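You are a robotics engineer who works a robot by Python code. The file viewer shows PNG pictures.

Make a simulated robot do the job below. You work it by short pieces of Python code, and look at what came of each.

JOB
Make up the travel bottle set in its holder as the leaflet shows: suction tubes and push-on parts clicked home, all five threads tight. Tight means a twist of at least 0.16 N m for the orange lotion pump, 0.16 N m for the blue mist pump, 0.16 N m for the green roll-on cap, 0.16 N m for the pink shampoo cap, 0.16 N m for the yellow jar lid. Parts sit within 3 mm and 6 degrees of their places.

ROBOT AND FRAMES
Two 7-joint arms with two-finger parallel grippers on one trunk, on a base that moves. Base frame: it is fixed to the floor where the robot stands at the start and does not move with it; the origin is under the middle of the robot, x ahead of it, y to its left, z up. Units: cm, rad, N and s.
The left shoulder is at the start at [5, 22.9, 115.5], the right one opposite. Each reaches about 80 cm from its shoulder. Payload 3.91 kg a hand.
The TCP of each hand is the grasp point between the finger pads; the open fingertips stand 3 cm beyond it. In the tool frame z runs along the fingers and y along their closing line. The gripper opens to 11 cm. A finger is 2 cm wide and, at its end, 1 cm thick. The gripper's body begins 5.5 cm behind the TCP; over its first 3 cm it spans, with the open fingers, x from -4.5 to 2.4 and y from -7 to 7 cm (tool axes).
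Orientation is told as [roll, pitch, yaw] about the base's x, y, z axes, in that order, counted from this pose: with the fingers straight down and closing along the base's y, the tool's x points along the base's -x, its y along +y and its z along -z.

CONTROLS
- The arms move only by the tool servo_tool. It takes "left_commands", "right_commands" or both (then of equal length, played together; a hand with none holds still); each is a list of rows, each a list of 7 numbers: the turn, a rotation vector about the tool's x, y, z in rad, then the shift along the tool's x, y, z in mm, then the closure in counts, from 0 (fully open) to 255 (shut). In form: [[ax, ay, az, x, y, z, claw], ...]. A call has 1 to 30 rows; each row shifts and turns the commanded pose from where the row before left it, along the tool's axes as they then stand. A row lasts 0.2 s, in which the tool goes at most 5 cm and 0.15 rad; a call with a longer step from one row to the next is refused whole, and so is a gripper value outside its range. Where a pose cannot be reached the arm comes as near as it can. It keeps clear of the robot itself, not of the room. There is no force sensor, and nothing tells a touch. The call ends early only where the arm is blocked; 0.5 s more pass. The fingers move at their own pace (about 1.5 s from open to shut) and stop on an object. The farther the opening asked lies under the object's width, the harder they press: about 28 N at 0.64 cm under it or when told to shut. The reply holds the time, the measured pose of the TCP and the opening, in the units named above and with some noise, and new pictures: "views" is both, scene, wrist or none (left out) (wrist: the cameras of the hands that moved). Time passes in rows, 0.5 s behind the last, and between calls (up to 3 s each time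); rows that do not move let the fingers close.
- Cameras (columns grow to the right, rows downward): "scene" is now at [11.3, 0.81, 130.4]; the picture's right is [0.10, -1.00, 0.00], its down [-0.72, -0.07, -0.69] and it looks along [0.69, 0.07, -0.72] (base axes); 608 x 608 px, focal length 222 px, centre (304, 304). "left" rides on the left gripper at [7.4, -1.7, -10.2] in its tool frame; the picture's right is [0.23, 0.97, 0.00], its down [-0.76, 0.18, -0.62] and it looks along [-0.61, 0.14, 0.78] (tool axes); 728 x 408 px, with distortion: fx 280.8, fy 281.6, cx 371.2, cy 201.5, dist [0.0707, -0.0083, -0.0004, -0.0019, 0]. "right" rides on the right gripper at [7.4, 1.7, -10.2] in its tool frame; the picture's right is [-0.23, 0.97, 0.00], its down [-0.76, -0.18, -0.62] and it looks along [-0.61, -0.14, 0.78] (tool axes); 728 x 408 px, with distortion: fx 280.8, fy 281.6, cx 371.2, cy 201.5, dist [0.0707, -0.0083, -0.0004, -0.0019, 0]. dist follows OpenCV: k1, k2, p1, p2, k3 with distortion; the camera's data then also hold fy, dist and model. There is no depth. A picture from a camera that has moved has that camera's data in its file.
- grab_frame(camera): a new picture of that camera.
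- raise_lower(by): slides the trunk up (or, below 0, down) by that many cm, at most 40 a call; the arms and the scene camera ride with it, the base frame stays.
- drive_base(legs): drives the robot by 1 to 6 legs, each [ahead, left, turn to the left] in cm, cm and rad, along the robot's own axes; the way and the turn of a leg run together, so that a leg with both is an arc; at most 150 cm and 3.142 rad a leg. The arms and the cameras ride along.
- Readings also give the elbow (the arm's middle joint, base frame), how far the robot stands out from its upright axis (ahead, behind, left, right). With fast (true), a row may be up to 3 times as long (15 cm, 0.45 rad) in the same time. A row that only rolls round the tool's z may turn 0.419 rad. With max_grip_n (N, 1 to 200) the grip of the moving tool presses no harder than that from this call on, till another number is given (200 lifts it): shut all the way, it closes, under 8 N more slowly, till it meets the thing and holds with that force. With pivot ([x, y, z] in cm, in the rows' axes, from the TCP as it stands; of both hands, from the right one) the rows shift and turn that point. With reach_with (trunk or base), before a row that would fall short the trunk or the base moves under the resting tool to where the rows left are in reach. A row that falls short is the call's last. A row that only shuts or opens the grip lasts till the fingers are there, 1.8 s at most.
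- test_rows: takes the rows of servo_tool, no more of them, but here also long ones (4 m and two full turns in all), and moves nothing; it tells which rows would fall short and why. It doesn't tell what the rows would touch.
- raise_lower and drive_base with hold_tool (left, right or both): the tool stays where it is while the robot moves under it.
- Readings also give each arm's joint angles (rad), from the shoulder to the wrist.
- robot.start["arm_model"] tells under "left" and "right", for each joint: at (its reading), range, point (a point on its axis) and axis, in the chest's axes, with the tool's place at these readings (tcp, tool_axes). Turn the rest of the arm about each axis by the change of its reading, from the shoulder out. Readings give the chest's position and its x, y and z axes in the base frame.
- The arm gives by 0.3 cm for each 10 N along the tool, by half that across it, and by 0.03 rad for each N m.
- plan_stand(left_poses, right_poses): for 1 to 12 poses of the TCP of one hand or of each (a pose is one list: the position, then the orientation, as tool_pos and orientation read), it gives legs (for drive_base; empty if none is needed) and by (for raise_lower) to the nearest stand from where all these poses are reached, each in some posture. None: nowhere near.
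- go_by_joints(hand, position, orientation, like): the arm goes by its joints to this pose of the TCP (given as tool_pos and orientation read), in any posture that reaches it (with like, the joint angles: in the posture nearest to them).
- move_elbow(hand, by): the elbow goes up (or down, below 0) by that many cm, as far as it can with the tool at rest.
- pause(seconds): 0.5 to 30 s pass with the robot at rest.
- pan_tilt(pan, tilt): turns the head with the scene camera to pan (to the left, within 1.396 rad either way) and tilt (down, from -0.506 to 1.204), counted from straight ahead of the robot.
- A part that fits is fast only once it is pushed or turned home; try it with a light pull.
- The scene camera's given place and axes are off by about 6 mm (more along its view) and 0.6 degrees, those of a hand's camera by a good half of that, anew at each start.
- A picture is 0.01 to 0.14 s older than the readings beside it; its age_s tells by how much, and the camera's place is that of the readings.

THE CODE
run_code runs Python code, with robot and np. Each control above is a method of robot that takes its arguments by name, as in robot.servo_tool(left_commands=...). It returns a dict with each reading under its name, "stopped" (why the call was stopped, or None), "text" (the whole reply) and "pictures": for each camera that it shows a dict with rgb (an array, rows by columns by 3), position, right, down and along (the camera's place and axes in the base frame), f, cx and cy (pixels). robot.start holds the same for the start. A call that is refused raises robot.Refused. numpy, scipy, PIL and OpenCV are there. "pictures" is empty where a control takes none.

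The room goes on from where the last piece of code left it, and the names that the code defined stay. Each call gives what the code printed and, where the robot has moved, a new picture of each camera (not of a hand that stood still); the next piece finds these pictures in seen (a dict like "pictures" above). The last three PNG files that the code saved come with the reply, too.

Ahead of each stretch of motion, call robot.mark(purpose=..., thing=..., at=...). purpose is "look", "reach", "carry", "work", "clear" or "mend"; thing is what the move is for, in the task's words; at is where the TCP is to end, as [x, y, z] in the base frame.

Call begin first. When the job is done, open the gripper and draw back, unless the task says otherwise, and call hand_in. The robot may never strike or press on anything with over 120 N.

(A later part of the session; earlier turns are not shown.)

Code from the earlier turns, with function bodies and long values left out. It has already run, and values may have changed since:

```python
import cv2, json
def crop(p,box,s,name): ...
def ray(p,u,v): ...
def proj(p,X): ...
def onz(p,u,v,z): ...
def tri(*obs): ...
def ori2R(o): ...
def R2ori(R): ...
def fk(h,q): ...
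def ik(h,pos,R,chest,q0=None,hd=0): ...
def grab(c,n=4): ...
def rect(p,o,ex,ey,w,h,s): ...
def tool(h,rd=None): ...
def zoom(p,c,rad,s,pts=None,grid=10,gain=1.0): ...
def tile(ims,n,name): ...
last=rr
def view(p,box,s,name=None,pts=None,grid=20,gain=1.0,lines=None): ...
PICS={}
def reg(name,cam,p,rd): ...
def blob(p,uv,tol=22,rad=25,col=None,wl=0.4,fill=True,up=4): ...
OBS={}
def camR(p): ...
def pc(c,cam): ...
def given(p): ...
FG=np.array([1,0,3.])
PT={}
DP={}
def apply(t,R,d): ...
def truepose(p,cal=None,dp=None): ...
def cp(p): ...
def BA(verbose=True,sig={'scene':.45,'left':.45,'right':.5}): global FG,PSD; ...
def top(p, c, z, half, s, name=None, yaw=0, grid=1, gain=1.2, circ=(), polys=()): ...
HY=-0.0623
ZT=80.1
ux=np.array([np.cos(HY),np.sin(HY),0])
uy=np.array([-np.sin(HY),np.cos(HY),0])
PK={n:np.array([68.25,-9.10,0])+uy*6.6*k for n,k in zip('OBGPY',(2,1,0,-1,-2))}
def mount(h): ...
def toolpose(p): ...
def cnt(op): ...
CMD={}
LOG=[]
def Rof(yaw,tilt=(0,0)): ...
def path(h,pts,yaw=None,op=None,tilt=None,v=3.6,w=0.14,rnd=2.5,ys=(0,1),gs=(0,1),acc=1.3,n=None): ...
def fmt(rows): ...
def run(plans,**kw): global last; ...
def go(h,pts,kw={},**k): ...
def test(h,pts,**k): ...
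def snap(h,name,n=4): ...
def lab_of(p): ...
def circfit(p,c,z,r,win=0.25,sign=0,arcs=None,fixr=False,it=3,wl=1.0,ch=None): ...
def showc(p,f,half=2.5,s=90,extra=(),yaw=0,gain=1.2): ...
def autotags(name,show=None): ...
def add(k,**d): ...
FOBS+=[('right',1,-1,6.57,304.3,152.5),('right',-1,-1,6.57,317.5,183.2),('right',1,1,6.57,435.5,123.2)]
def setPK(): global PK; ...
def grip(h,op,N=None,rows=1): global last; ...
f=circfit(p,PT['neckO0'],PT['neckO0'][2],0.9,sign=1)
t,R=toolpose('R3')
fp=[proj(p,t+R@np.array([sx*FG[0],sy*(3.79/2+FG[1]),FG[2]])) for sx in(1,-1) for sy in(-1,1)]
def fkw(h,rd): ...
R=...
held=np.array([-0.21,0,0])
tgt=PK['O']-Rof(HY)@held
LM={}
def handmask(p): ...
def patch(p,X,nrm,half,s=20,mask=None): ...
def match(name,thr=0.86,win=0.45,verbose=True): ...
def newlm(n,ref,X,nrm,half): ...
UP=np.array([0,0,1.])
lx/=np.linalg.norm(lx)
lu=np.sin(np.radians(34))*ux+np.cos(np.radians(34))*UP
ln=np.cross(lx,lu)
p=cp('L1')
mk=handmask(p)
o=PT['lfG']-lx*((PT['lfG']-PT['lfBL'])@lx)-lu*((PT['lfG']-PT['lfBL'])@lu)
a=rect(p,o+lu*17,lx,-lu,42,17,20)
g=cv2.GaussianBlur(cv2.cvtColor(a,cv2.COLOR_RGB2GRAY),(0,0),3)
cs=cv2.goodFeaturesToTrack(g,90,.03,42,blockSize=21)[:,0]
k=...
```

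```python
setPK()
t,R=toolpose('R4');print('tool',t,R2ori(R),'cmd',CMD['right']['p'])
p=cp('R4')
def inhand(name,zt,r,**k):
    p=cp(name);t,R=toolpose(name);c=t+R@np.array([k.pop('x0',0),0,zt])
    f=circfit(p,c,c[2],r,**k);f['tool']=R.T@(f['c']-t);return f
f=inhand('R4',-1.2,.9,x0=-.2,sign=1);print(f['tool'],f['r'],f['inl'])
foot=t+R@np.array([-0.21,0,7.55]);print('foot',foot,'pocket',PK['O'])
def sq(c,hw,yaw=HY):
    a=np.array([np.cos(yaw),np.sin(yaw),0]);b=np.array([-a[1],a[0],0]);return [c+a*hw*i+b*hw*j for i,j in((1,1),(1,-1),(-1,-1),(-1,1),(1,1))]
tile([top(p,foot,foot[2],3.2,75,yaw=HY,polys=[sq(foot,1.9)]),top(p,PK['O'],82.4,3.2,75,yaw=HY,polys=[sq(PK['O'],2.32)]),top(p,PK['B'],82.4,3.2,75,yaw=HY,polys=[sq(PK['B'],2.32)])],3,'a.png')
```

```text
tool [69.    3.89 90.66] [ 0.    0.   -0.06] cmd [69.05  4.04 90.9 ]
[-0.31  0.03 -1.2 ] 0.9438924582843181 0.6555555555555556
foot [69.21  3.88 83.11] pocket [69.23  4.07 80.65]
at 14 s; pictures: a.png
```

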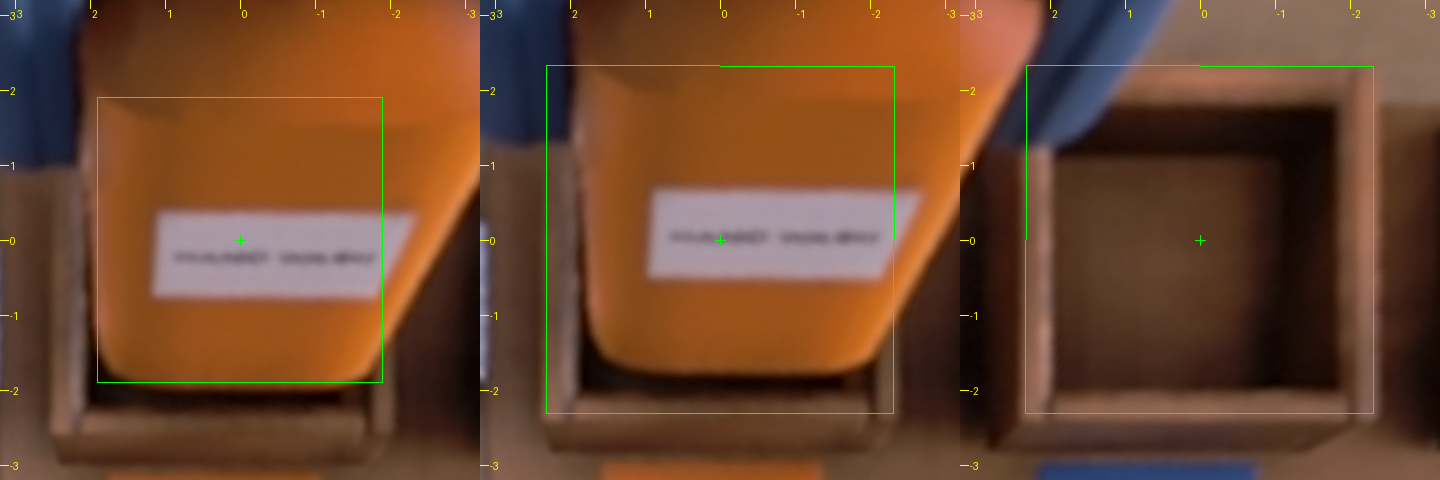

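```python
c=CMD['right']['p']+np.array([.07,.19,0])
go('right',[c+[0,0,-.3],c+[0,0,-2.45]],v=.8,acc=.4,rnd=.2)
snap('right','R5');autotags('R5');match('R5')
f=inhand('R5',-1.2,.9,x0=-.2,sign=1);print(f['tool'],f['r'],f['inl'],f['c'],PK['O'])
```

```text
right t=15.5 n 5 cmd [69.12  4.23 88.45] yaw -0.062 read-cmd [ 0.08 -0.03  0.05] [-1.  0. -3.] open 3.79 q [1.358, -0.152, -1.525, 1.025, -1.791, 1.527, -1.969]
R5 tool-cmd [0.06 0.   0.03]
R5 [('tagP', [1.3, 0.5]), ('tagG', [1.7, 0.4]), ('tagB', [1.9, 0.5]), ('tagO', [2.1, 0.2])]
R5 4 ['nut']
[-0.4 -0.  -1.2] 1.0242035827949114 0.7444444444444445 [69.58  4.21 89.68] [69.23  4.07 80.65]
at 16 s; pictures: scene, right
```

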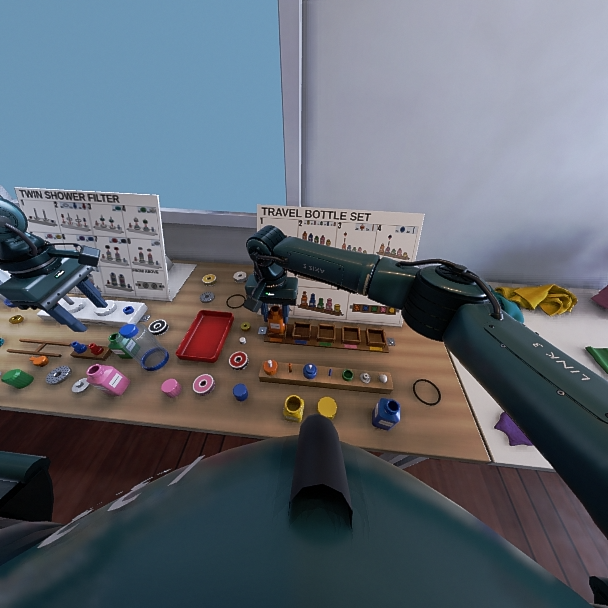

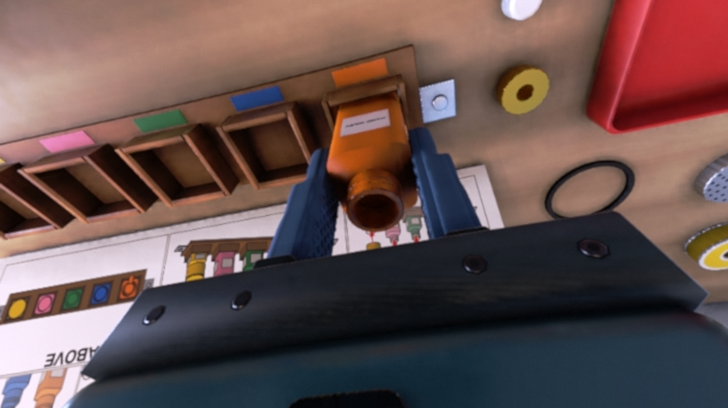

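```python
print('left drift',np.array(last['left_tool_pos'])-CMD['left']['p'],last['left_joint angles'],last['left_orientation'])
go('right',[CMD['right']['p']+[-.06,-.08,-.25]],v=.8)
robot.mark(purpose='clear',thing='orange bottle',at=[69.1,4.1,94])
grip('right',5.2)
robot.mark(purpose='reach',thing='blue bottle',at=[47.55,-20.1,87.2])
c=CMD['right']['p']
go('right',[c+[0,0,7.5],(47.6,-20.1,95.7),(47.6,-20.1,93.3)],yaw=-.25,op=5.6,ys=(.2,.9),rnd=1.5)
snap('right','R6');autotags('R6');match('R6')
```

```text
left drift [-0.05  0.17 -0.02] [1.772, 1.529, -1.768, 1.815, -1.56, 1.573, -1.22] [0.0, 0.003, 1.569]
right t=16.0 n 1 cmd [69.06  4.15 88.2 ] yaw -0.062 read-cmd [0.13 0.11 0.02] [ 2. -1.  0.] open 3.79 q [1.353, -0.15, -1.529, 1.026, -1.794, 1.522, -1.969]
right grip t=16.5 open 5.29 read-cmd [0.12 0.03 0.  ] None
right t=19.8 n 14 cmd [ 47.6 -20.1  93.3] yaw -0.250 read-cmd [ 0.07  0.03 -0.03] [-0.  2.  1.] open 5.59 q [1.286, 0.852, -1.422, 2.436, -1.742, 1.67, -1.396]
R6 tool-cmd [ 0.18  0.02 -0.08]
R6 [('tagY', [0.8, -0.4]), ('tagG', [1.1, -0.2]), ('tagB', [1.0, -0.2])]
R6 1 []
at 20 s; pictures: scene, right
```

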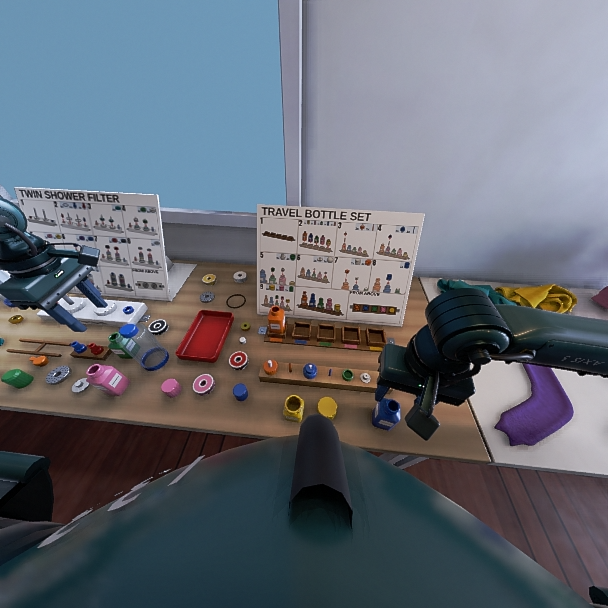

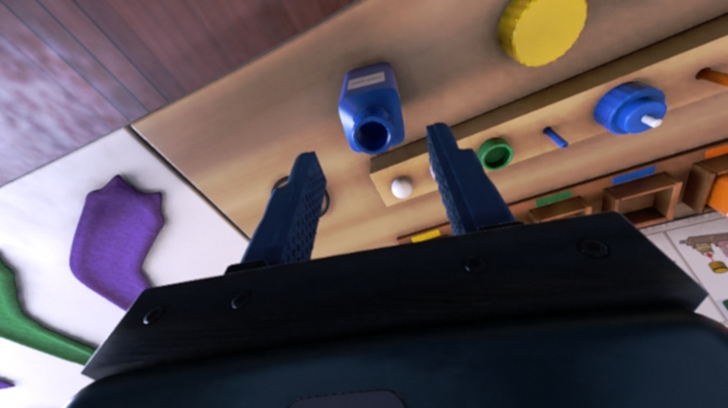

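```python
p=cp('R6');f=circfit(p,PT['neckB0'],PT['neckB0'][2],0.9,sign=1);print(f['c'],f['r'],f['inl'])
tile([showc(p,f,3,80,yaw=-.25),top(p,f['c'],86.0,3,80,yaw=-.25),top(p,f['c'],ZT,3,80,yaw=-.25)],3,'a.png')
view(p,(360,0,728,220),4,'b.png',pts=[proj(p,PT[n]) for n in('rBR','rFR','ball','hous','stemB','tBt','tBb','tOb','lidY')])
```

```text
[ 47.67 -20.16  88.12] 0.981741256093206 0.5888888888888889
at 20 s; pictures: a.png, b.png
```

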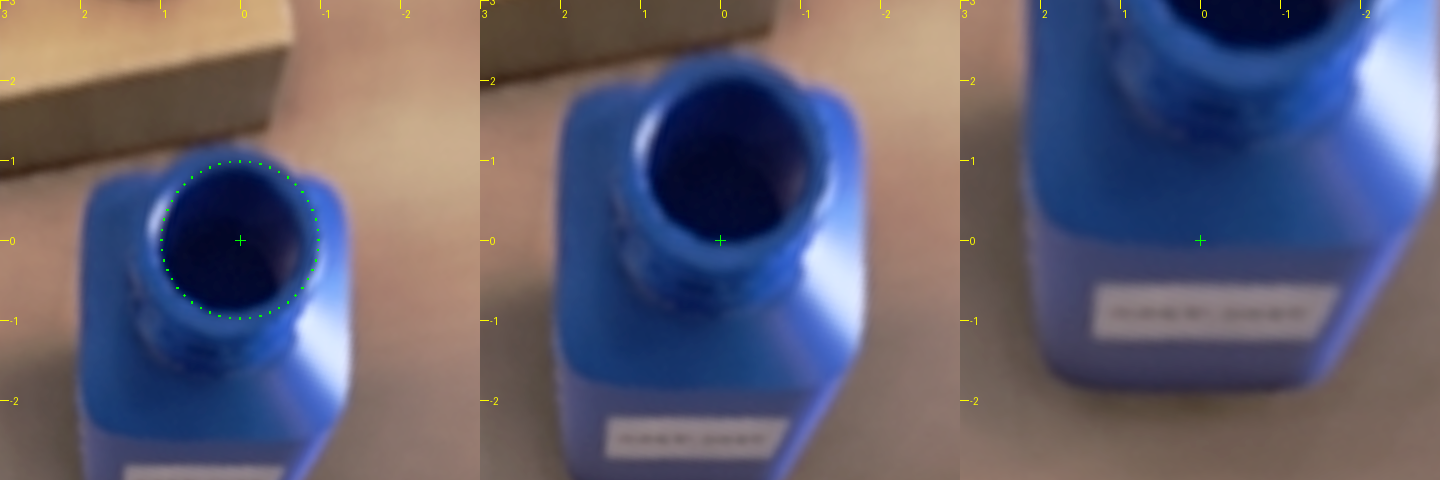

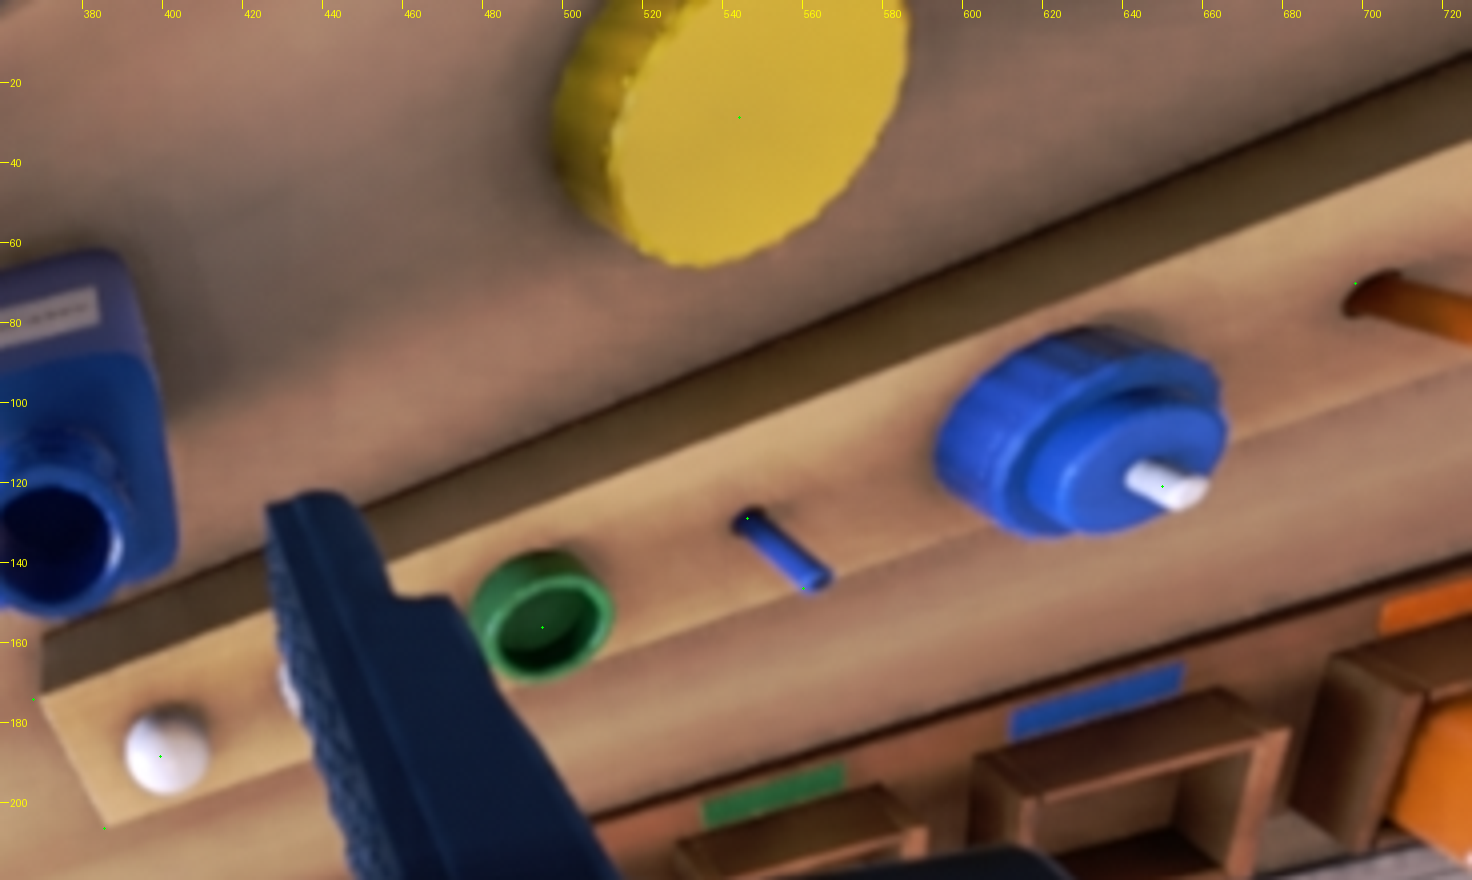

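```python
f=circfit(p,PT['neckB0'],PT['neckB0'][2],0.9,ch=(0,.5,-1),win=.15);print(f['c'],f['r'],f['inl'])
add('R6',neckB0=f['uv'],rFR=(368.8,173),rBR=(386.3,206),ball=(401,188.3),hous=(496,156.5),stemB=(656.5,122.5),tBt=(564,144),tBb=(547,129.8))
BA(False)
def aim(h,name,X,off=(0,0,0),yaw=None):
    # commanded position that brings tool point `off` onto world point X, using the picture's refined pose
    t,R=toolpose(name);R2=Rof(CMD[h]['yaw'] if yaw is None else yaw,CMD[h]['tilt'])
    return np.array(X,float)-R2@np.array(off,float)+(PICS[name]['cmd']['p']-t)
t,R=toolpose('R6');print(t,PT['neckB0'],R.T@(PT['neckB0']-t))
g=aim('right','R6',np.r_[PT['neckB0'][:2],87.1]);g[:2]=(g[:2]+PT['neckB0'][:2])/2
go('right',[g],v=2.5,op=5.0)
grip('right',0,N=15)
snap('right','R7');autotags('R7')
f=inhand('R7',87.1-PT['neckB0'][2],.9,ch=(0,.5,-1));print(f['tool'],f['r'],f['inl'])
t,R=toolpose('R7');foot=t+R@np.array([f['tool'][0],0,t[2]-ZT]);p=cp('R7');print(t)
tile([showc(p,f,3,70,yaw=-.25),top(p,foot,ZT,3,70,yaw=-.25,polys=[sq(foot,1.9,-.25)])],2,'a.png')
held=np.array([f['tool'][0],0,0]);hB=t[2]-ZT
setPK();tgt=PK['B']-Rof(HY)@held;tgt[2]=83.3+hB
robot.mark(purpose='carry',thing='blue bottle',at=[tgt[0],tgt[1],80.6+hB])
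c=CMD['right']['p']
go('right',[c+[0,0,8.5],np.r_[tgt[:2]-[0,.6],95.3],tgt],yaw=HY,ys=(0.15,.8),rnd=2)
snap('right','R8');autotags('R8');match('R8');BA(False)
t,R=toolpose('R8');foot=t+R@np.array([held[0],0,hB]);setPK();print('tool',t,R2ori(R),'foot',foot,'pocket',PK['B']);p=cp('R8')
tile([top(p,foot,foot[2],3.2,70,yaw=HY,polys=[sq(foot,1.9)]),top(p,PK['B'],82.3,3.2,70,yaw=HY,polys=[sq(PK['B'],2.32)])],2,'b.png')
```

```text
[ 47.67 -20.07  88.12] 0.8319512116810561 0.6888888888888889
[ 47.77 -20.13  93.22] [ 47.7  -20.13  88.03] [ 0.06 -0.    5.19]
right t=21.0 n 4 cmd [ 47.62 -20.11  87.18] yaw -0.250 read-cmd [ 0.22 -0.23  0.12] [-2.  3.  1.] open 4.98 q [1.159, 0.855, -1.532, 2.384, -1.953, 1.581, -1.436]
right grip t=22.0 open 3.79 read-cmd [0.18 0.01 0.04] None
R7 tool-cmd [0.21 0.05 0.07]
R7 []
[ 0.16  0.02 -0.93] 0.8302942011108989 0.6333333333333333
[ 47.83 -20.07  87.24]
right t=25.1 n 13 cmd [69.02 -2.49 90.44] yaw -0.062 read-cmd [ 0.12 -0.34 -0.03] [ 4. -2.  0.] open 3.79 q [1.367, 0.08, -1.475, 1.279, -1.789, 1.583, -1.96]
R8 tool-cmd [ 0.16 -0.24 -0.05]
R8 [('tagY', [-0.4, -0.5]), ('tagP', [-0.4, -0.6]), ('tagG', [-0.1, -1.0]), ('tagB', [-0.1, -1.2]), ('tagO', [-0.2, -1.0])]
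R8 6 ['nut']
tool [69.22 -2.74 90.41] [ 0.   -0.   -0.06] foot [69.07 -2.7  83.27] pocket [68.85 -2.48 80.63]
at 25 s; pictures: scene, right, a.png, b.png
```

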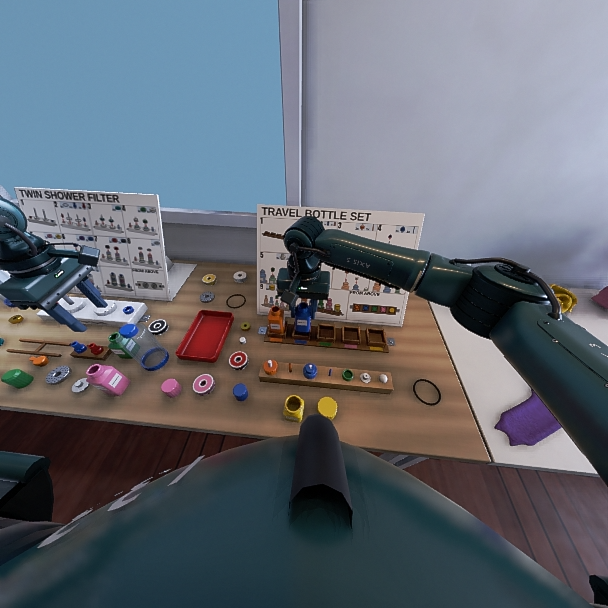

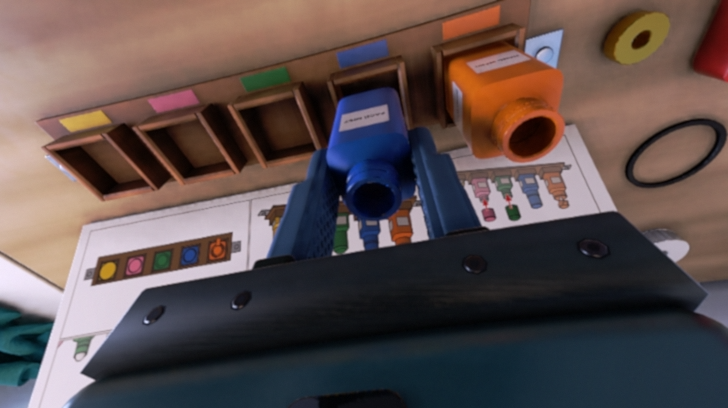

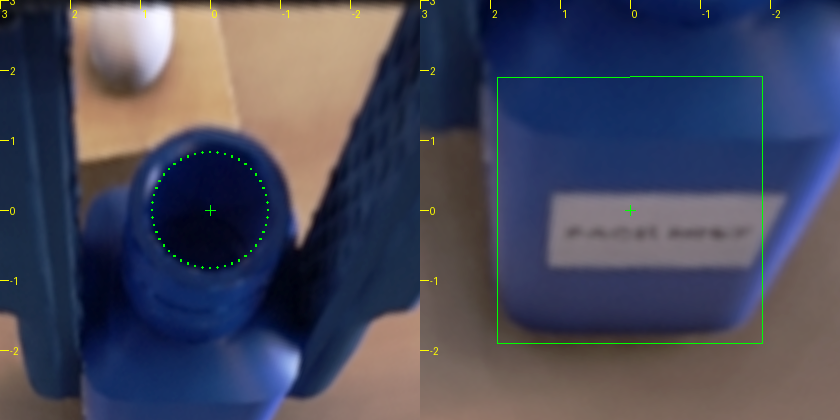

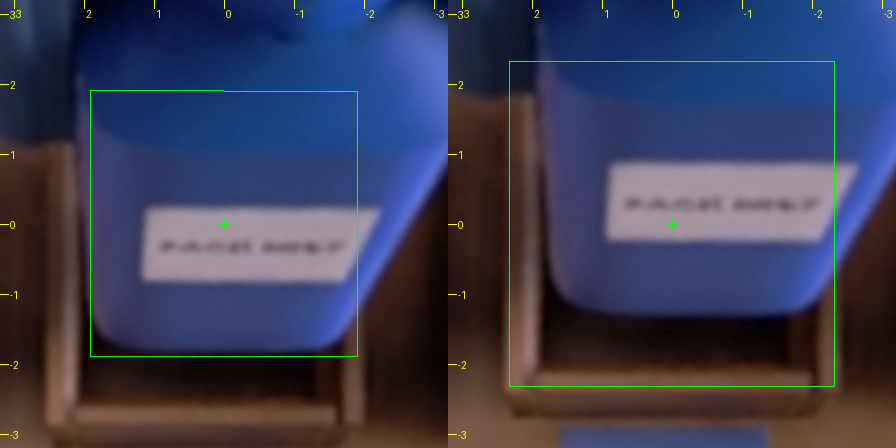

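```python
print(last['right_joint angles'],last['right_tool_pos'],last['right_orientation'])
last=robot.pause(seconds=0.5)
print(last['right_joint angles'],last['right_tool_pos'],last['right_orientation'],last['time'])
snap('right','R9');autotags('R9');match('R9');BA(False)
t,R=toolpose('R9');print(t,t-CMD['right']['p'],DP['R9'],toolpose('R8')[0])
```

```text
[1.367, 0.08, -1.475, 1.279, -1.789, 1.583, -1.96] [69.14, -2.83, 90.41] [0.004, -0.002, -0.062]
[1.365, 0.08, -1.475, 1.278, -1.789, 1.581, -1.96] [69.15, -2.8, 90.39] [0.004, -0.001, -0.062] 25.6
R9 tool-cmd [ 0.16 -0.21 -0.07]
R9 [('tagY', [-0.4, -0.3]), ('tagP', [-0.4, -0.4]), ('tagG', [-0.1, -0.7]), ('tagB', [-0.0, -0.9]), ('tagO', [-0.2, -0.8])]
R9 6 ['nut']
[69.22 -2.7  90.38] [ 0.2  -0.22 -0.06] [ 0.03 -0.01  0.01  0.   -0.   -0.  ] [69.21 -2.73 90.41]
at 26 s; pictures: scene
```

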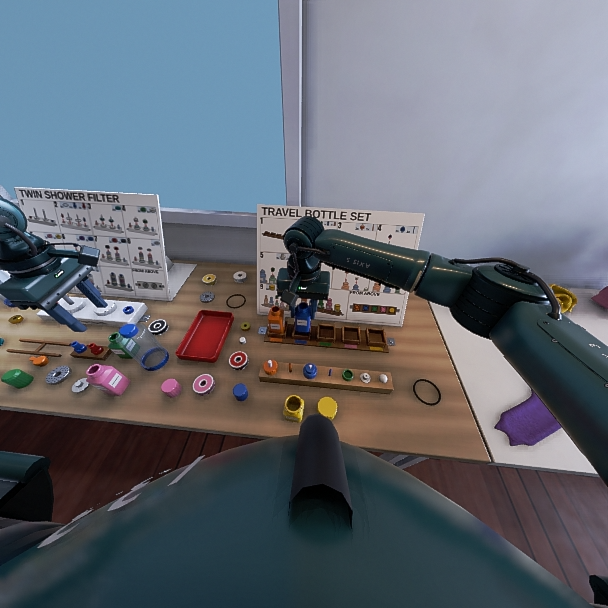

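```python
c=CMD['right']['p']+np.array([-.27,.18,0])
go('right',[c+[0,0,-.35],c+[0,0,-2.68]],v=.8,acc=.4,rnd=.2)
snap('right','R10');autotags('R10');match('R10');BA(False)
t,R=toolpose('R10');foot=t+R@np.array([held[0]-.1,0,hB]);print('tool',t,'foot',foot,'pocket',PK['B'])
```

```text
right t=26.9 n 5 cmd [68.75 -2.31 87.76] yaw -0.062 read-cmd [ 0.26 -0.31 -0.03] [-2. -1. -2.] open 3.79 q [1.326, 0.07, -1.506, 1.262, -1.819, 1.539, -1.957]
R10 tool-cmd [ 0.3  -0.21 -0.05]
R10 [('tagY', [1.8, 2.3]), ('tagP', [1.2, 2.5]), ('tagG', [0.4, 2.9]), ('tagB', [-0.5, 3.4]), ('tagO', [-1.9, 4.3])]
R10 3 ['nut']
tool [68.92 -2.44 87.74] foot [68.87 -2.44 80.6 ] pocket [68.85 -2.48 80.63]
at 27 s; pictures: scene, right
```

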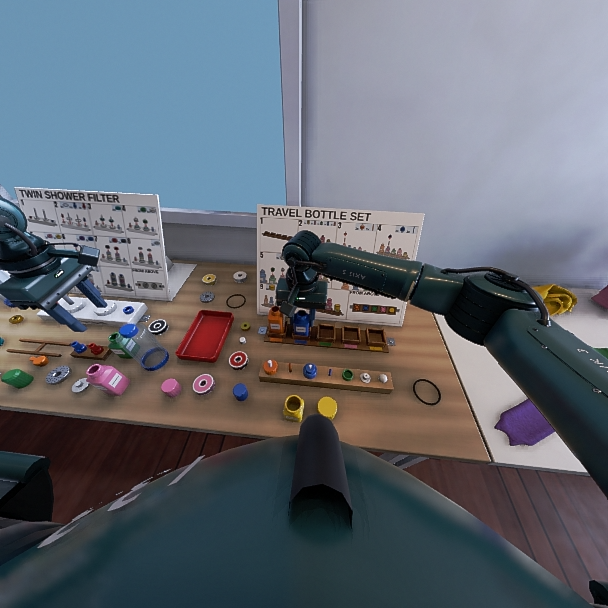

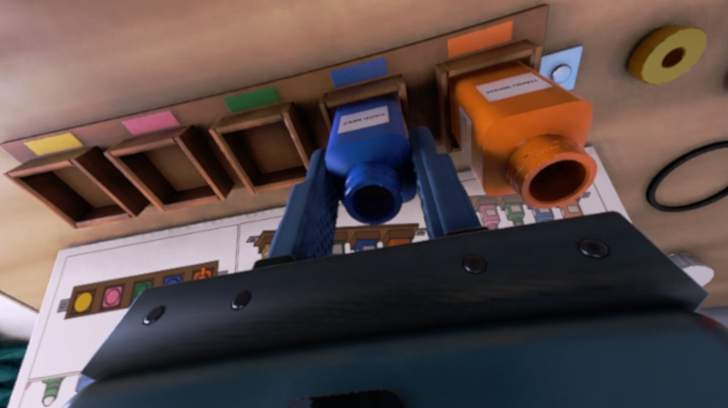

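```python
robot.mark(purpose='clear',thing='blue bottle',at=[68.8,-2.3,94])
grip('right',4.7)
robot.mark(purpose='reach',thing='yellow jar',at=[48.1,-1.65,85.4])
c=CMD['right']['p']
go('right',[c+[0,0,6],(48.1,-1.65,93.5),(48.1,-1.65,90.5)],yaw=-.08,op=5.2,ys=(.2,.9),gs=(.25,1),rnd=1.5)
snap('right','R11');autotags('R11');match('R11')
p=cp('R11');f=circfit(p,PT['neckY0'],PT['neckY0'][2],1.35,sign=1);print(f['c'],f['r'],f['inl'])
tile([showc(p,f,3,80,yaw=-.08),top(p,f['c'],83.4,3,80,yaw=-.08),top(p,f['c'],ZT,3,80,yaw=-.08)],3,'a.png')
view(p,(160,0,728,280),2,'b.png',pts=[proj(p,PT[n]) for n in('rFL','rBL','hous','stemB','stemO','tBt','tBb','tOb','tOt','lidY','ocap')])
```

```text
right grip t=27.5 open 4.68 read-cmd [ 0.23 -0.06  0.15] None
right t=30.0 n 10 cmd [48.1  -1.65 90.5 ] yaw -0.080 read-cmd [-0.04 -0.24  0.07] [ 2. -2.  1.] open 5.29 q [1.29, 0.161, -1.553, 2.061, -1.833, 1.674, -1.243]
R11 tool-cmd [-0.02 -0.24  0.01]
R11 []
R11 2 ['red', 'oringR']
[48.42 -1.7  85.19] 1.3899715264806578 0.9111111111111111
at 30 s; pictures: scene, right, a.png, b.png
```

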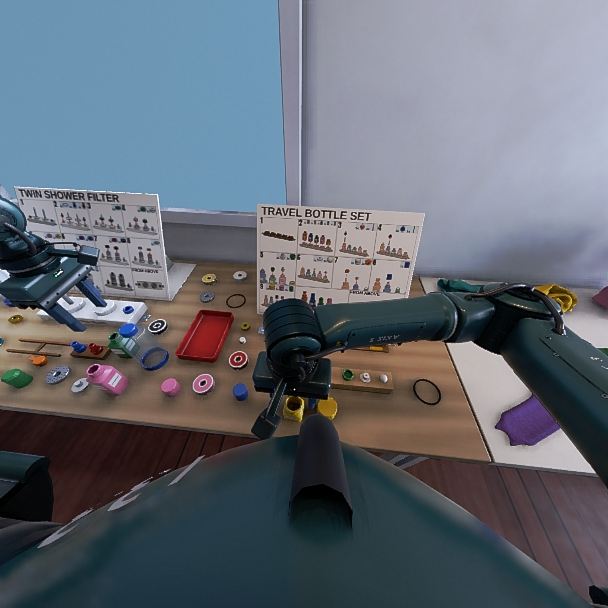

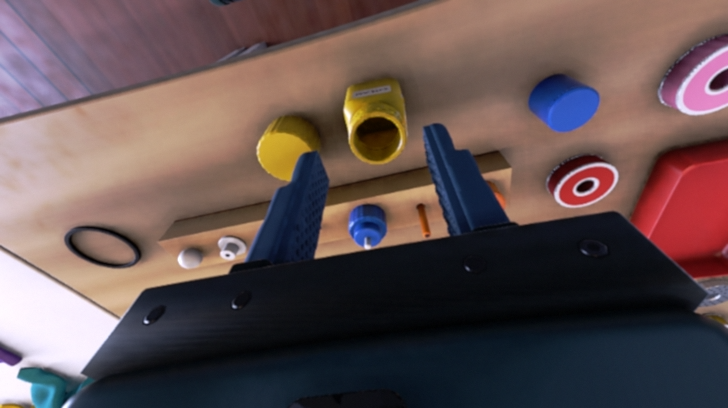

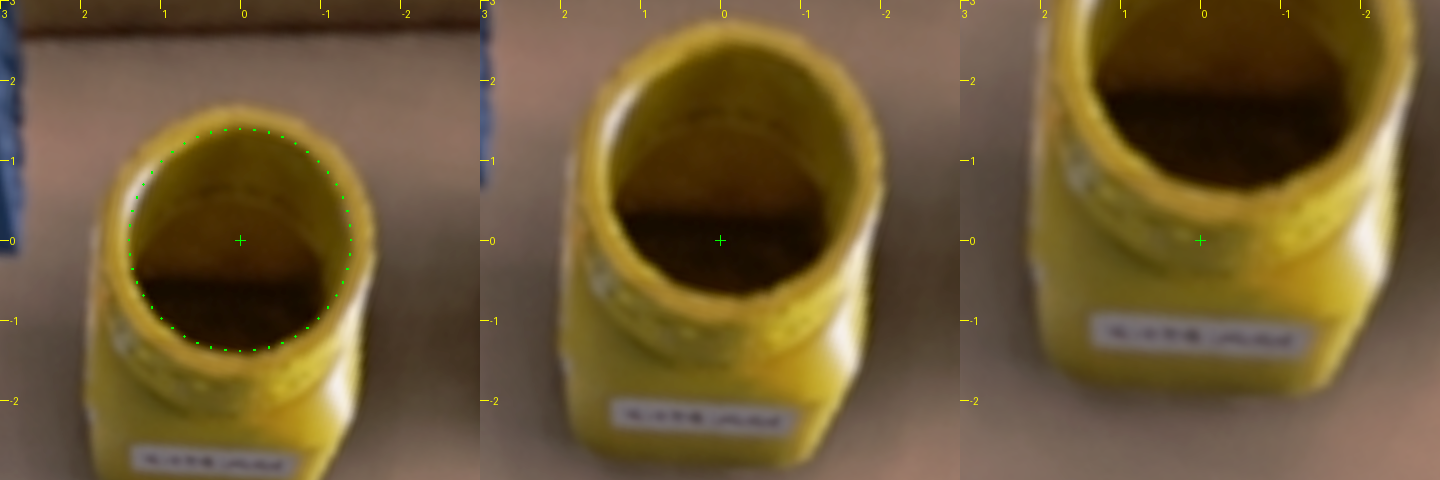

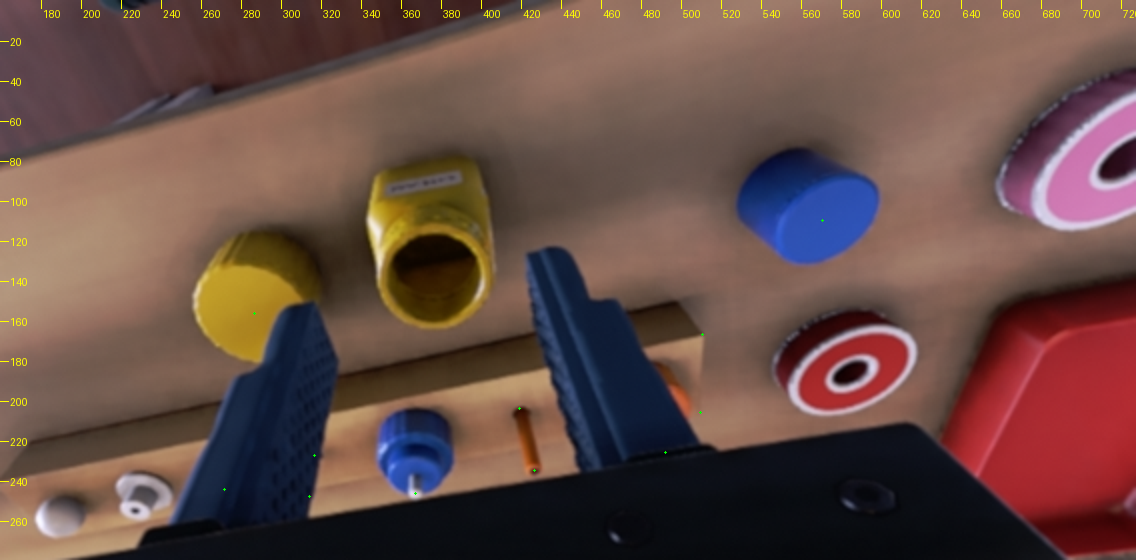

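```python
add('R11',neckY0=f['uv'],rFL=(510,167.5),stemB=(367,246),tOt=(426.5,235),tOb=(419.5,205),ball=(189.5,257.5),noz=(227.5,254))
fo=circfit(p,PT['ocap'],PT['ocap'][2],1.15,win=.3,ch=(0,0,1),arcs=[(-80,100)]);print(fo['c'],fo['r'],fo['inl'])
BA(False)
t,R=toolpose('R11');print(t,PT['neckY0'],R.T@(PT['neckY0']-t))
g=aim('right','R11',np.r_[PT['neckY0'][:2],85.25])
go('right',[g],v=2.5,op=4.9,yaw=-.105)
grip('right',0,N=15)
snap('right','R12');match('R12')
t,R=toolpose('R12');hY=t[2]-ZT
f=inhand('R12',t[2]-PT['neckY0'][2],1.39,sign=1);print(f['tool'],f['r'],f['inl'])
held=np.array([f['tool'][0],0,0])
setPK();tgt=PK['Y']-Rof(HY)@held;tgt[2]=83.2+hY
robot.mark(purpose='carry',thing='yellow jar',at=[tgt[0],tgt[1],80.6+hY])
c=CMD['right']['p']
go('right',[c+[0,0,8.3],np.r_[tgt[:2],93.3],tgt],yaw=HY,ys=(0.15,.8),rnd=2)
snap('right','R13');autotags('R13');match('R13');BA(False)
t,R=toolpose('R13');foot=t+R@np.array([held[0],0,hY]);setPK();print('tool',t,R2ori(R),'foot',foot,'pocket',PK['Y']);p=cp('R13')
tile([top(p,foot,foot[2],3.2,70,yaw=HY,polys=[sq(foot,1.9)]),top(p,PK['Y'],82.3,3.2,70,yaw=HY,polys=[sq(PK['Y'],2.32)])],2,'b.png')
```

```text
[51.77 10.42 82.59] 1.464165779736129 0.9130434782608695
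[48.08 -1.85 90.52] [48.34 -1.65 85.29] [-0.24  0.21  5.23]
right t=31.1 n 4 cmd [48.37 -1.45 85.23] yaw -0.105 read-cmd [-0.12  0.04  0.12] [-0. -2. -2.] open 4.94 q [1.215, 0.155, -1.656, 1.99, -1.95, 1.59, -1.257]
right grip t=32.0 open 3.75 read-cmd [-0.13  0.05  0.12] None
R12 tool-cmd [-0.05  0.1   0.13]
R12 0 []
[-0.04  0.03  0.07] 1.3670576284044744 0.6777777777777778
right t=35.1 n 13 cmd [ 67.6  -22.25  88.46] yaw -0.062 read-cmd [ 0.09 -0.11 -0.01] [ 1. -5. -2.] open 3.75 q [1.312, 0.646, -1.47, 1.642, -1.782, 1.529, -2.155]
R13 tool-cmd [ 0.1  -0.16 -0.07]
R13 [('tagY', [0.4, 0.7])]
R13 1 ['tabR']
tool [ 67.66 -22.42  88.39] [-0.   -0.   -0.06] foot [ 67.72 -22.42  83.13] pocket [ 67.64 -22.25  80.64]
at 35 s; pictures: scene, right, b.png
```

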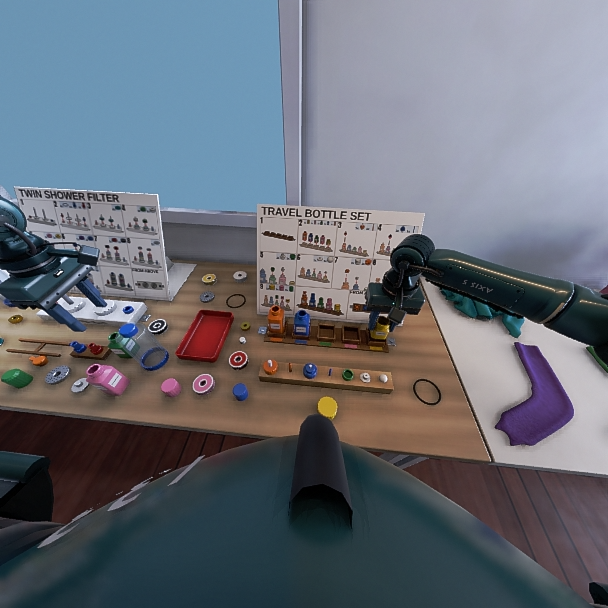

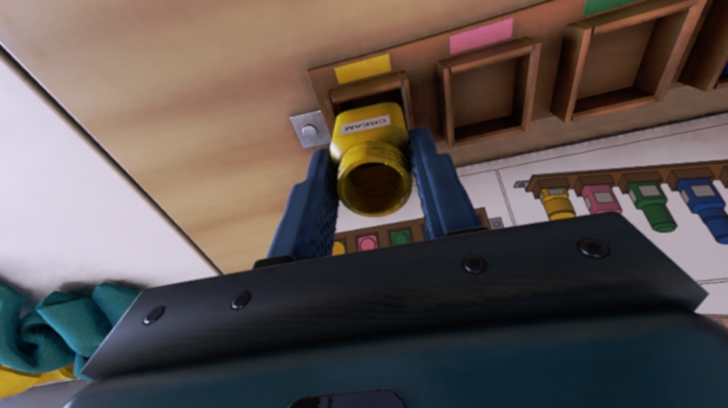

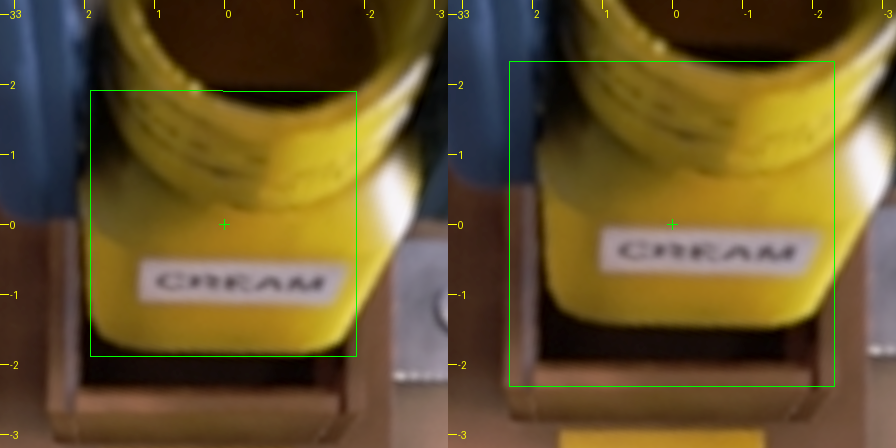

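```python
c=CMD['right']['p']+np.array([-.1,.15,0])
go('right',[c+[0,0,-.3],c+[0,0,-2.5]],v=.8,acc=.4,rnd=.2)
snap('right','R14');autotags('R14');match('R14')
f=inhand('R14',0.07,1.39,sign=1);print(f['tool'],f['r'],f['inl'])
robot.mark(purpose='clear',thing='yellow jar',at=[60,-38,101])
grip('right',4.9)
c=CMD['right']['p']
go('right',[c+[0,0,7],(60,-38,101)],rnd=2)
snap('right','R15');autotags('R15');match('R15')
p=cp('L2')
f=circfit(p,PT['neckG0'],PT['neckG0'][2],.9,sign=1,win=.4);print(f['c'],f['r'],f['inl'])
f2=circfit(p,PT['neckP0'],PT['neckP0'][2],.9,sign=1,win=.4);print(f2['c'],f2['r'],f2['inl'])
tile([showc(p,f,3,70),top(p,f['c'],ZT,3,70),showc(p,f2,3,70),top(p,f2['c'],ZT,3,70)],2,'a.png')
view(p,(200,0,560,280),4,'b.png',pts=[proj(p,PT[n]) for n in('black','mesh','knob','head','capG','neckG0','neckP0','cupT')])
```

```text
right t=36.4 n 5 cmd [ 67.5  -22.1   85.96] yaw -0.062 read-cmd [-0.01 -0.13 -0.07] [-4. -1. -3.] open 3.75 q [1.276, 0.632, -1.492, 1.625, -1.819, 1.491, -2.152]
R14 tool-cmd [ 0.05 -0.1   0.01]
R14 [('tagY', [-0.3, 1.3]), ('tagP', [-0.0, 1.6])]
R14 0 []
[-0.04  0.02  0.07] 1.3648701625250768 0.7
right grip t=37.0 open 4.96 read-cmd [0.13 0.09 0.1 ] None
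right t=39.5 n 10 cmd [ 60. -38. 101.] yaw -0.062 read-cmd [-0.17 -0.09  0.06] [ 3. -2. -2.] open 4.96 q [1.461, 1.183, -1.288, 1.939, -1.545, 1.751, -2.395]
R15 tool-cmd [-0.16 -0.05  0.  ]
R15 [('tagY', [-0.0, 1.2])]
R15 1 []
[61.37 40.96 87.12] 0.8989258263528499 0.8777777777777778
[52.26 38.65 88.39] 0.9102691513345206 0.9666666666666667
at 39 s; pictures: scene, right, a.png, b.png
```

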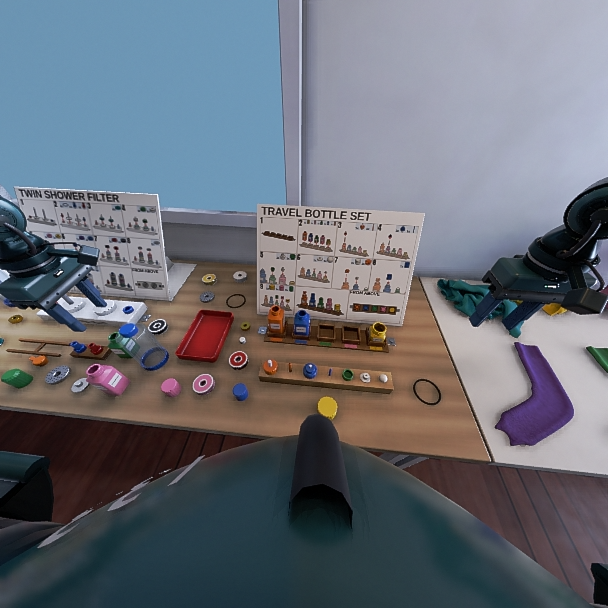

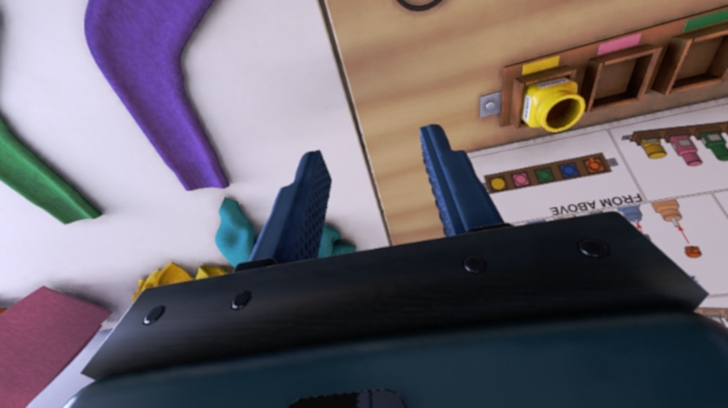

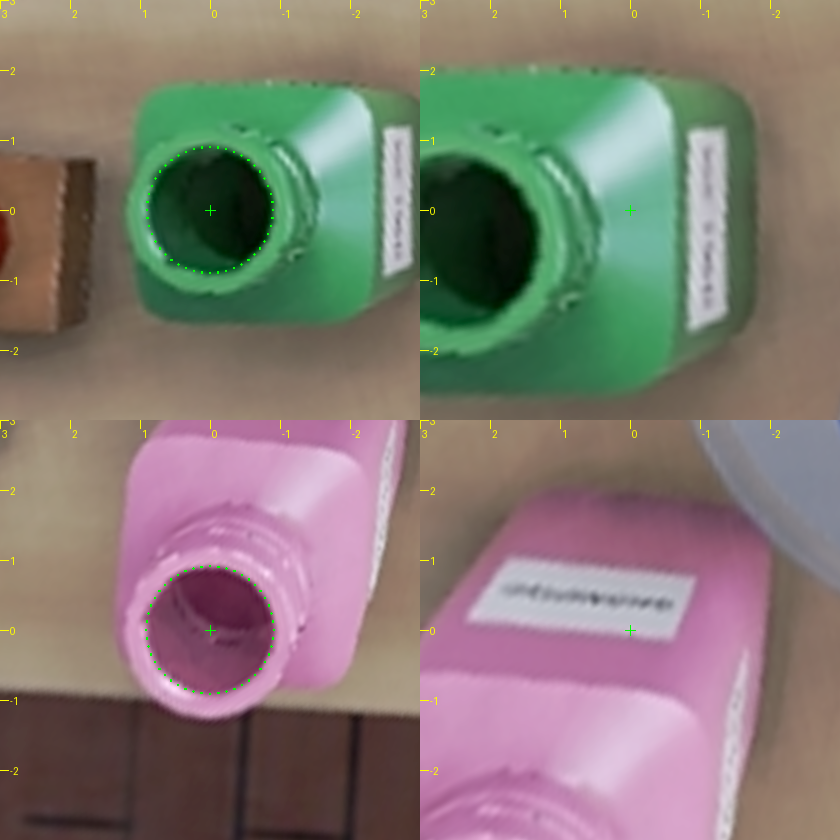

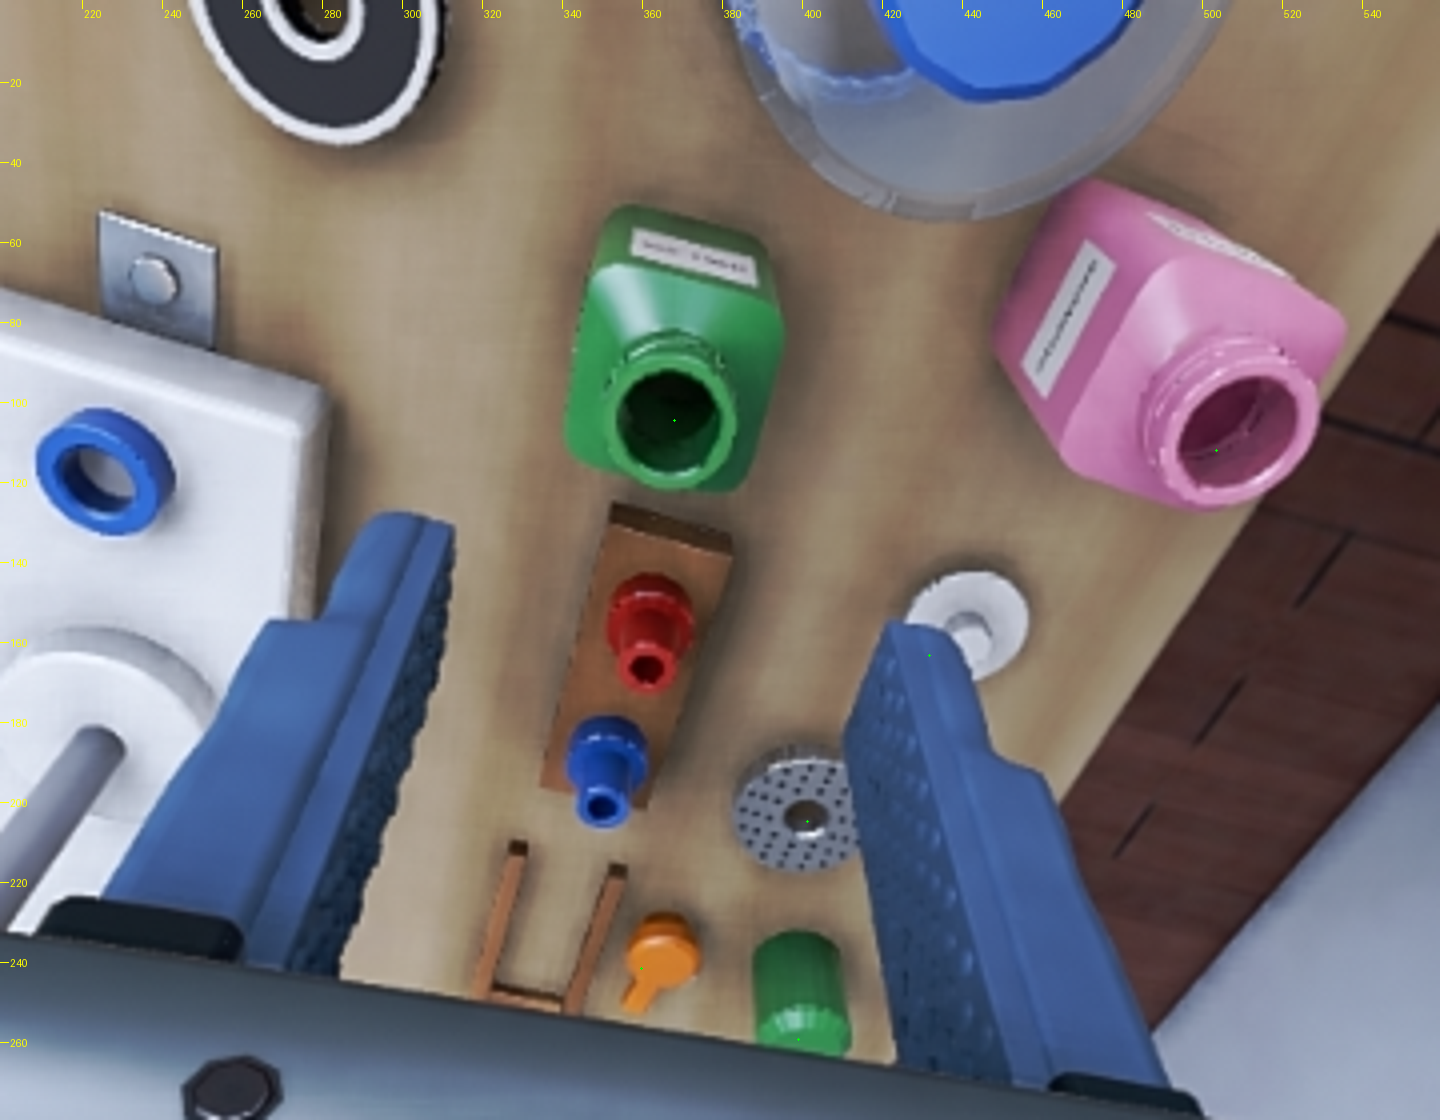

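```python
fb=circfit(p,PT['black'],PT['black'][2],1.85,win=.35,sign=1,arcs=[(20,160)]);print(fb['c'],fb['r'],fb['inl'])
add('L2',neckG0=f['uv'],neckP0=f2['uv'],knob=(441,160),head=(365,239.3),capG=(400,261),mesh=(400.7,203.8))
FOBS+=[('left',1,-1,5.43,313,130.7),('left',1,1,5.43,421.3,154.5),('left',-1,1,5.43,410,184)]
BA()
for n in('neckG0','neckP0','knob','head','capG','capP','cupT','cupB'):print(n,PT[n],PSD[n])
t,R=toolpose('L2');print(t,R.T@(PT['neckG0']-t))
```

```text
[68.83 37.09 81.68] 1.919151662691192 1.0
left [ 0.4  -0.11  0.04 -0.01 -0.01 -0.  ] sd [0.03 0.05 0.08 0.   0.   0.  ]
right [-0.07  0.1   0.23 -0.    0.    0.01] sd [0.02 0.05 0.08 0.   0.   0.  ]
scene [ 0.6  -0.44  0.53 -0.    0.01 -0.01] sd [0.13 0.16 0.11 0.   0.   0.  ]
fingers [0.98 0.11 2.97] rms 0.34686639834487193
S0 rms 0.20 [-0.03 -0.04 -0.03 -0.   -0.   -0.  ] []
R0 rms 0.43 [ 0.01 -0.   -0.01  0.    0.   -0.  ] [('noz', [-0.1, 1.4])]
L0 rms 0.52 [ 0.08  0.02  0.1  -0.   -0.   -0.  ] [('neckY0', [-0.4, 2.4]), ('cupB', [1.4, 0.8])]
S1 rms 0.27 [ 0.03 -0.    0.01 -0.    0.    0.  ] [('head', [0.9, 1.3])]
R1 rms 0.17 [ 0.01  0.02 -0.03 -0.   -0.   -0.  ] []
L1 rms 0.17 [ 0.01  0.05 -0.03 -0.   -0.    0.  ] []
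R2 rms 0.17 [-0.    0.02 -0.02  0.   -0.    0.  ] []
R3 rms 0.08 [ 0.04 -0.03 -0.   -0.   -0.   -0.  ] []
L2 rms 0.57 [-0.01  0.05  0.02  0.    0.   -0.  ] [('capG', [-0.0, -1.9])]
R4 rms 0.05 [ 0.01 -0.01  0.04 -0.   -0.    0.  ] []
R5 rms 0.09 [-0.01 -0.08 -0.03 -0.    0.    0.  ] []
R6 rms 0.21 [ 0.01 -0.05  0.   -0.   -0.    0.  ] []
R8 rms 0.06 [ 0.06 -0.03  0.01  0.   -0.   -0.  ] []
R9 rms 0.09 [ 0.06 -0.03  0.    0.   -0.   -0.  ] []
R10 rms 0.07 [-0.13  0.06  0.04  0.    0.    0.  ] []
R11 rms 0.20 [ 0.01  0.02  0.01 -0.   -0.    0.  ] []
R13 rms 0.03 [-0.02 -0.01 -0.   -0.    0.   -0.  ] []
R14 rms 0.08 [-0.04  0.02 -0.02  0.    0.    0.  ] []
R15 rms 0.11 [-0.05  0.01 -0.02  0.    0.    0.  ] []
neckG0 [61.35 41.06 86.98] [0.08 0.1  0.19]
neckP0 [52.33 38.68 88.57] [0.07 0.08 0.13]
knob [52.2  46.98 81.26] [0.08 0.12 0.18]
head [57.44 60.47 81.29] [0.09 0.21 0.21]
capG [52.69 60.86 83.3 ] [0.09 0.19 0.19]
capP [51.89 25.63 83.08] [0.22 0.19 0.37]
cupT [59.24 33.48 93.02] [0.11 0.27 0.28]
cupB [59.16 33.15 81.3 ] [0.09 0.14 0.21]
[61.28 41.4  96.89] [ 0.31 -0.09  9.91]
at 39 s; pictures: none, as the robot has not moved
```

```python
for n,k in(('neckY0','L0'),('cupB','L0'),('head','S1'),('noz','R0'),('capG','L2')):OBS[n].pop(k,None)
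BA(False)
robot.mark(purpose='reach',thing='green bottle',at=[61.35,41.05,86.8])
g=aim('left','L2',np.r_[PT['neckG0'][:2],86.8])
go('left',[g+[0,0,6],g],v=2.5,op=5.0,rnd=1)
grip('left',0,N=15)
snap('left','L3');match('L3')
t,R=toolpose('L3');hG=t[2]-ZT;print(t)
f=inhand('L3',t[2]-PT['neckG0'][2],.9,sign=1);print(f['tool'],f['r'],f['inl'])
p=cp('L3');foot=t+R@np.array([f['tool'][0],0,hG]);Y9=np.pi/2
tile([showc(p,f,3,70,yaw=Y9),top(p,foot,ZT,3,70,yaw=Y9,polys=[sq(foot,1.9,0)])],2,'a.png')
held=np.array([f['tool'][0],0,0]);setPK();tgt=PK['G']-Rof(HY+Y9)@held;tgt[2]=83.2+hG
c=CMD['left']['p']
wp=[np.r_[c[:2],101.5],(66,25,101.5),np.r_[tgt[:2],99.5],tgt]
test('left',wp,yaw=HY+Y9,rnd=1.5)
```

```text
left t=41.2 n 6 cmd [61.37 40.78 86.89] yaw 1.570 read-cmd [0.12 0.09 0.15] [-3.  0. -1.] open 4.96 q [1.569, 1.471, -1.881, 1.768, -1.632, 1.265, -1.201]
left grip t=42.3 open 3.77 read-cmd [0.09 0.14 0.13] None
L3 tool-cmd [0.06 0.12 0.09]
L3 0 []
[61.43 40.9  86.98]
[-0.07 -0.01  0.04] 0.8939337143505712 0.9777777777777777
23 every row is in reach
at 42 s; pictures: scene, left, a.png
```

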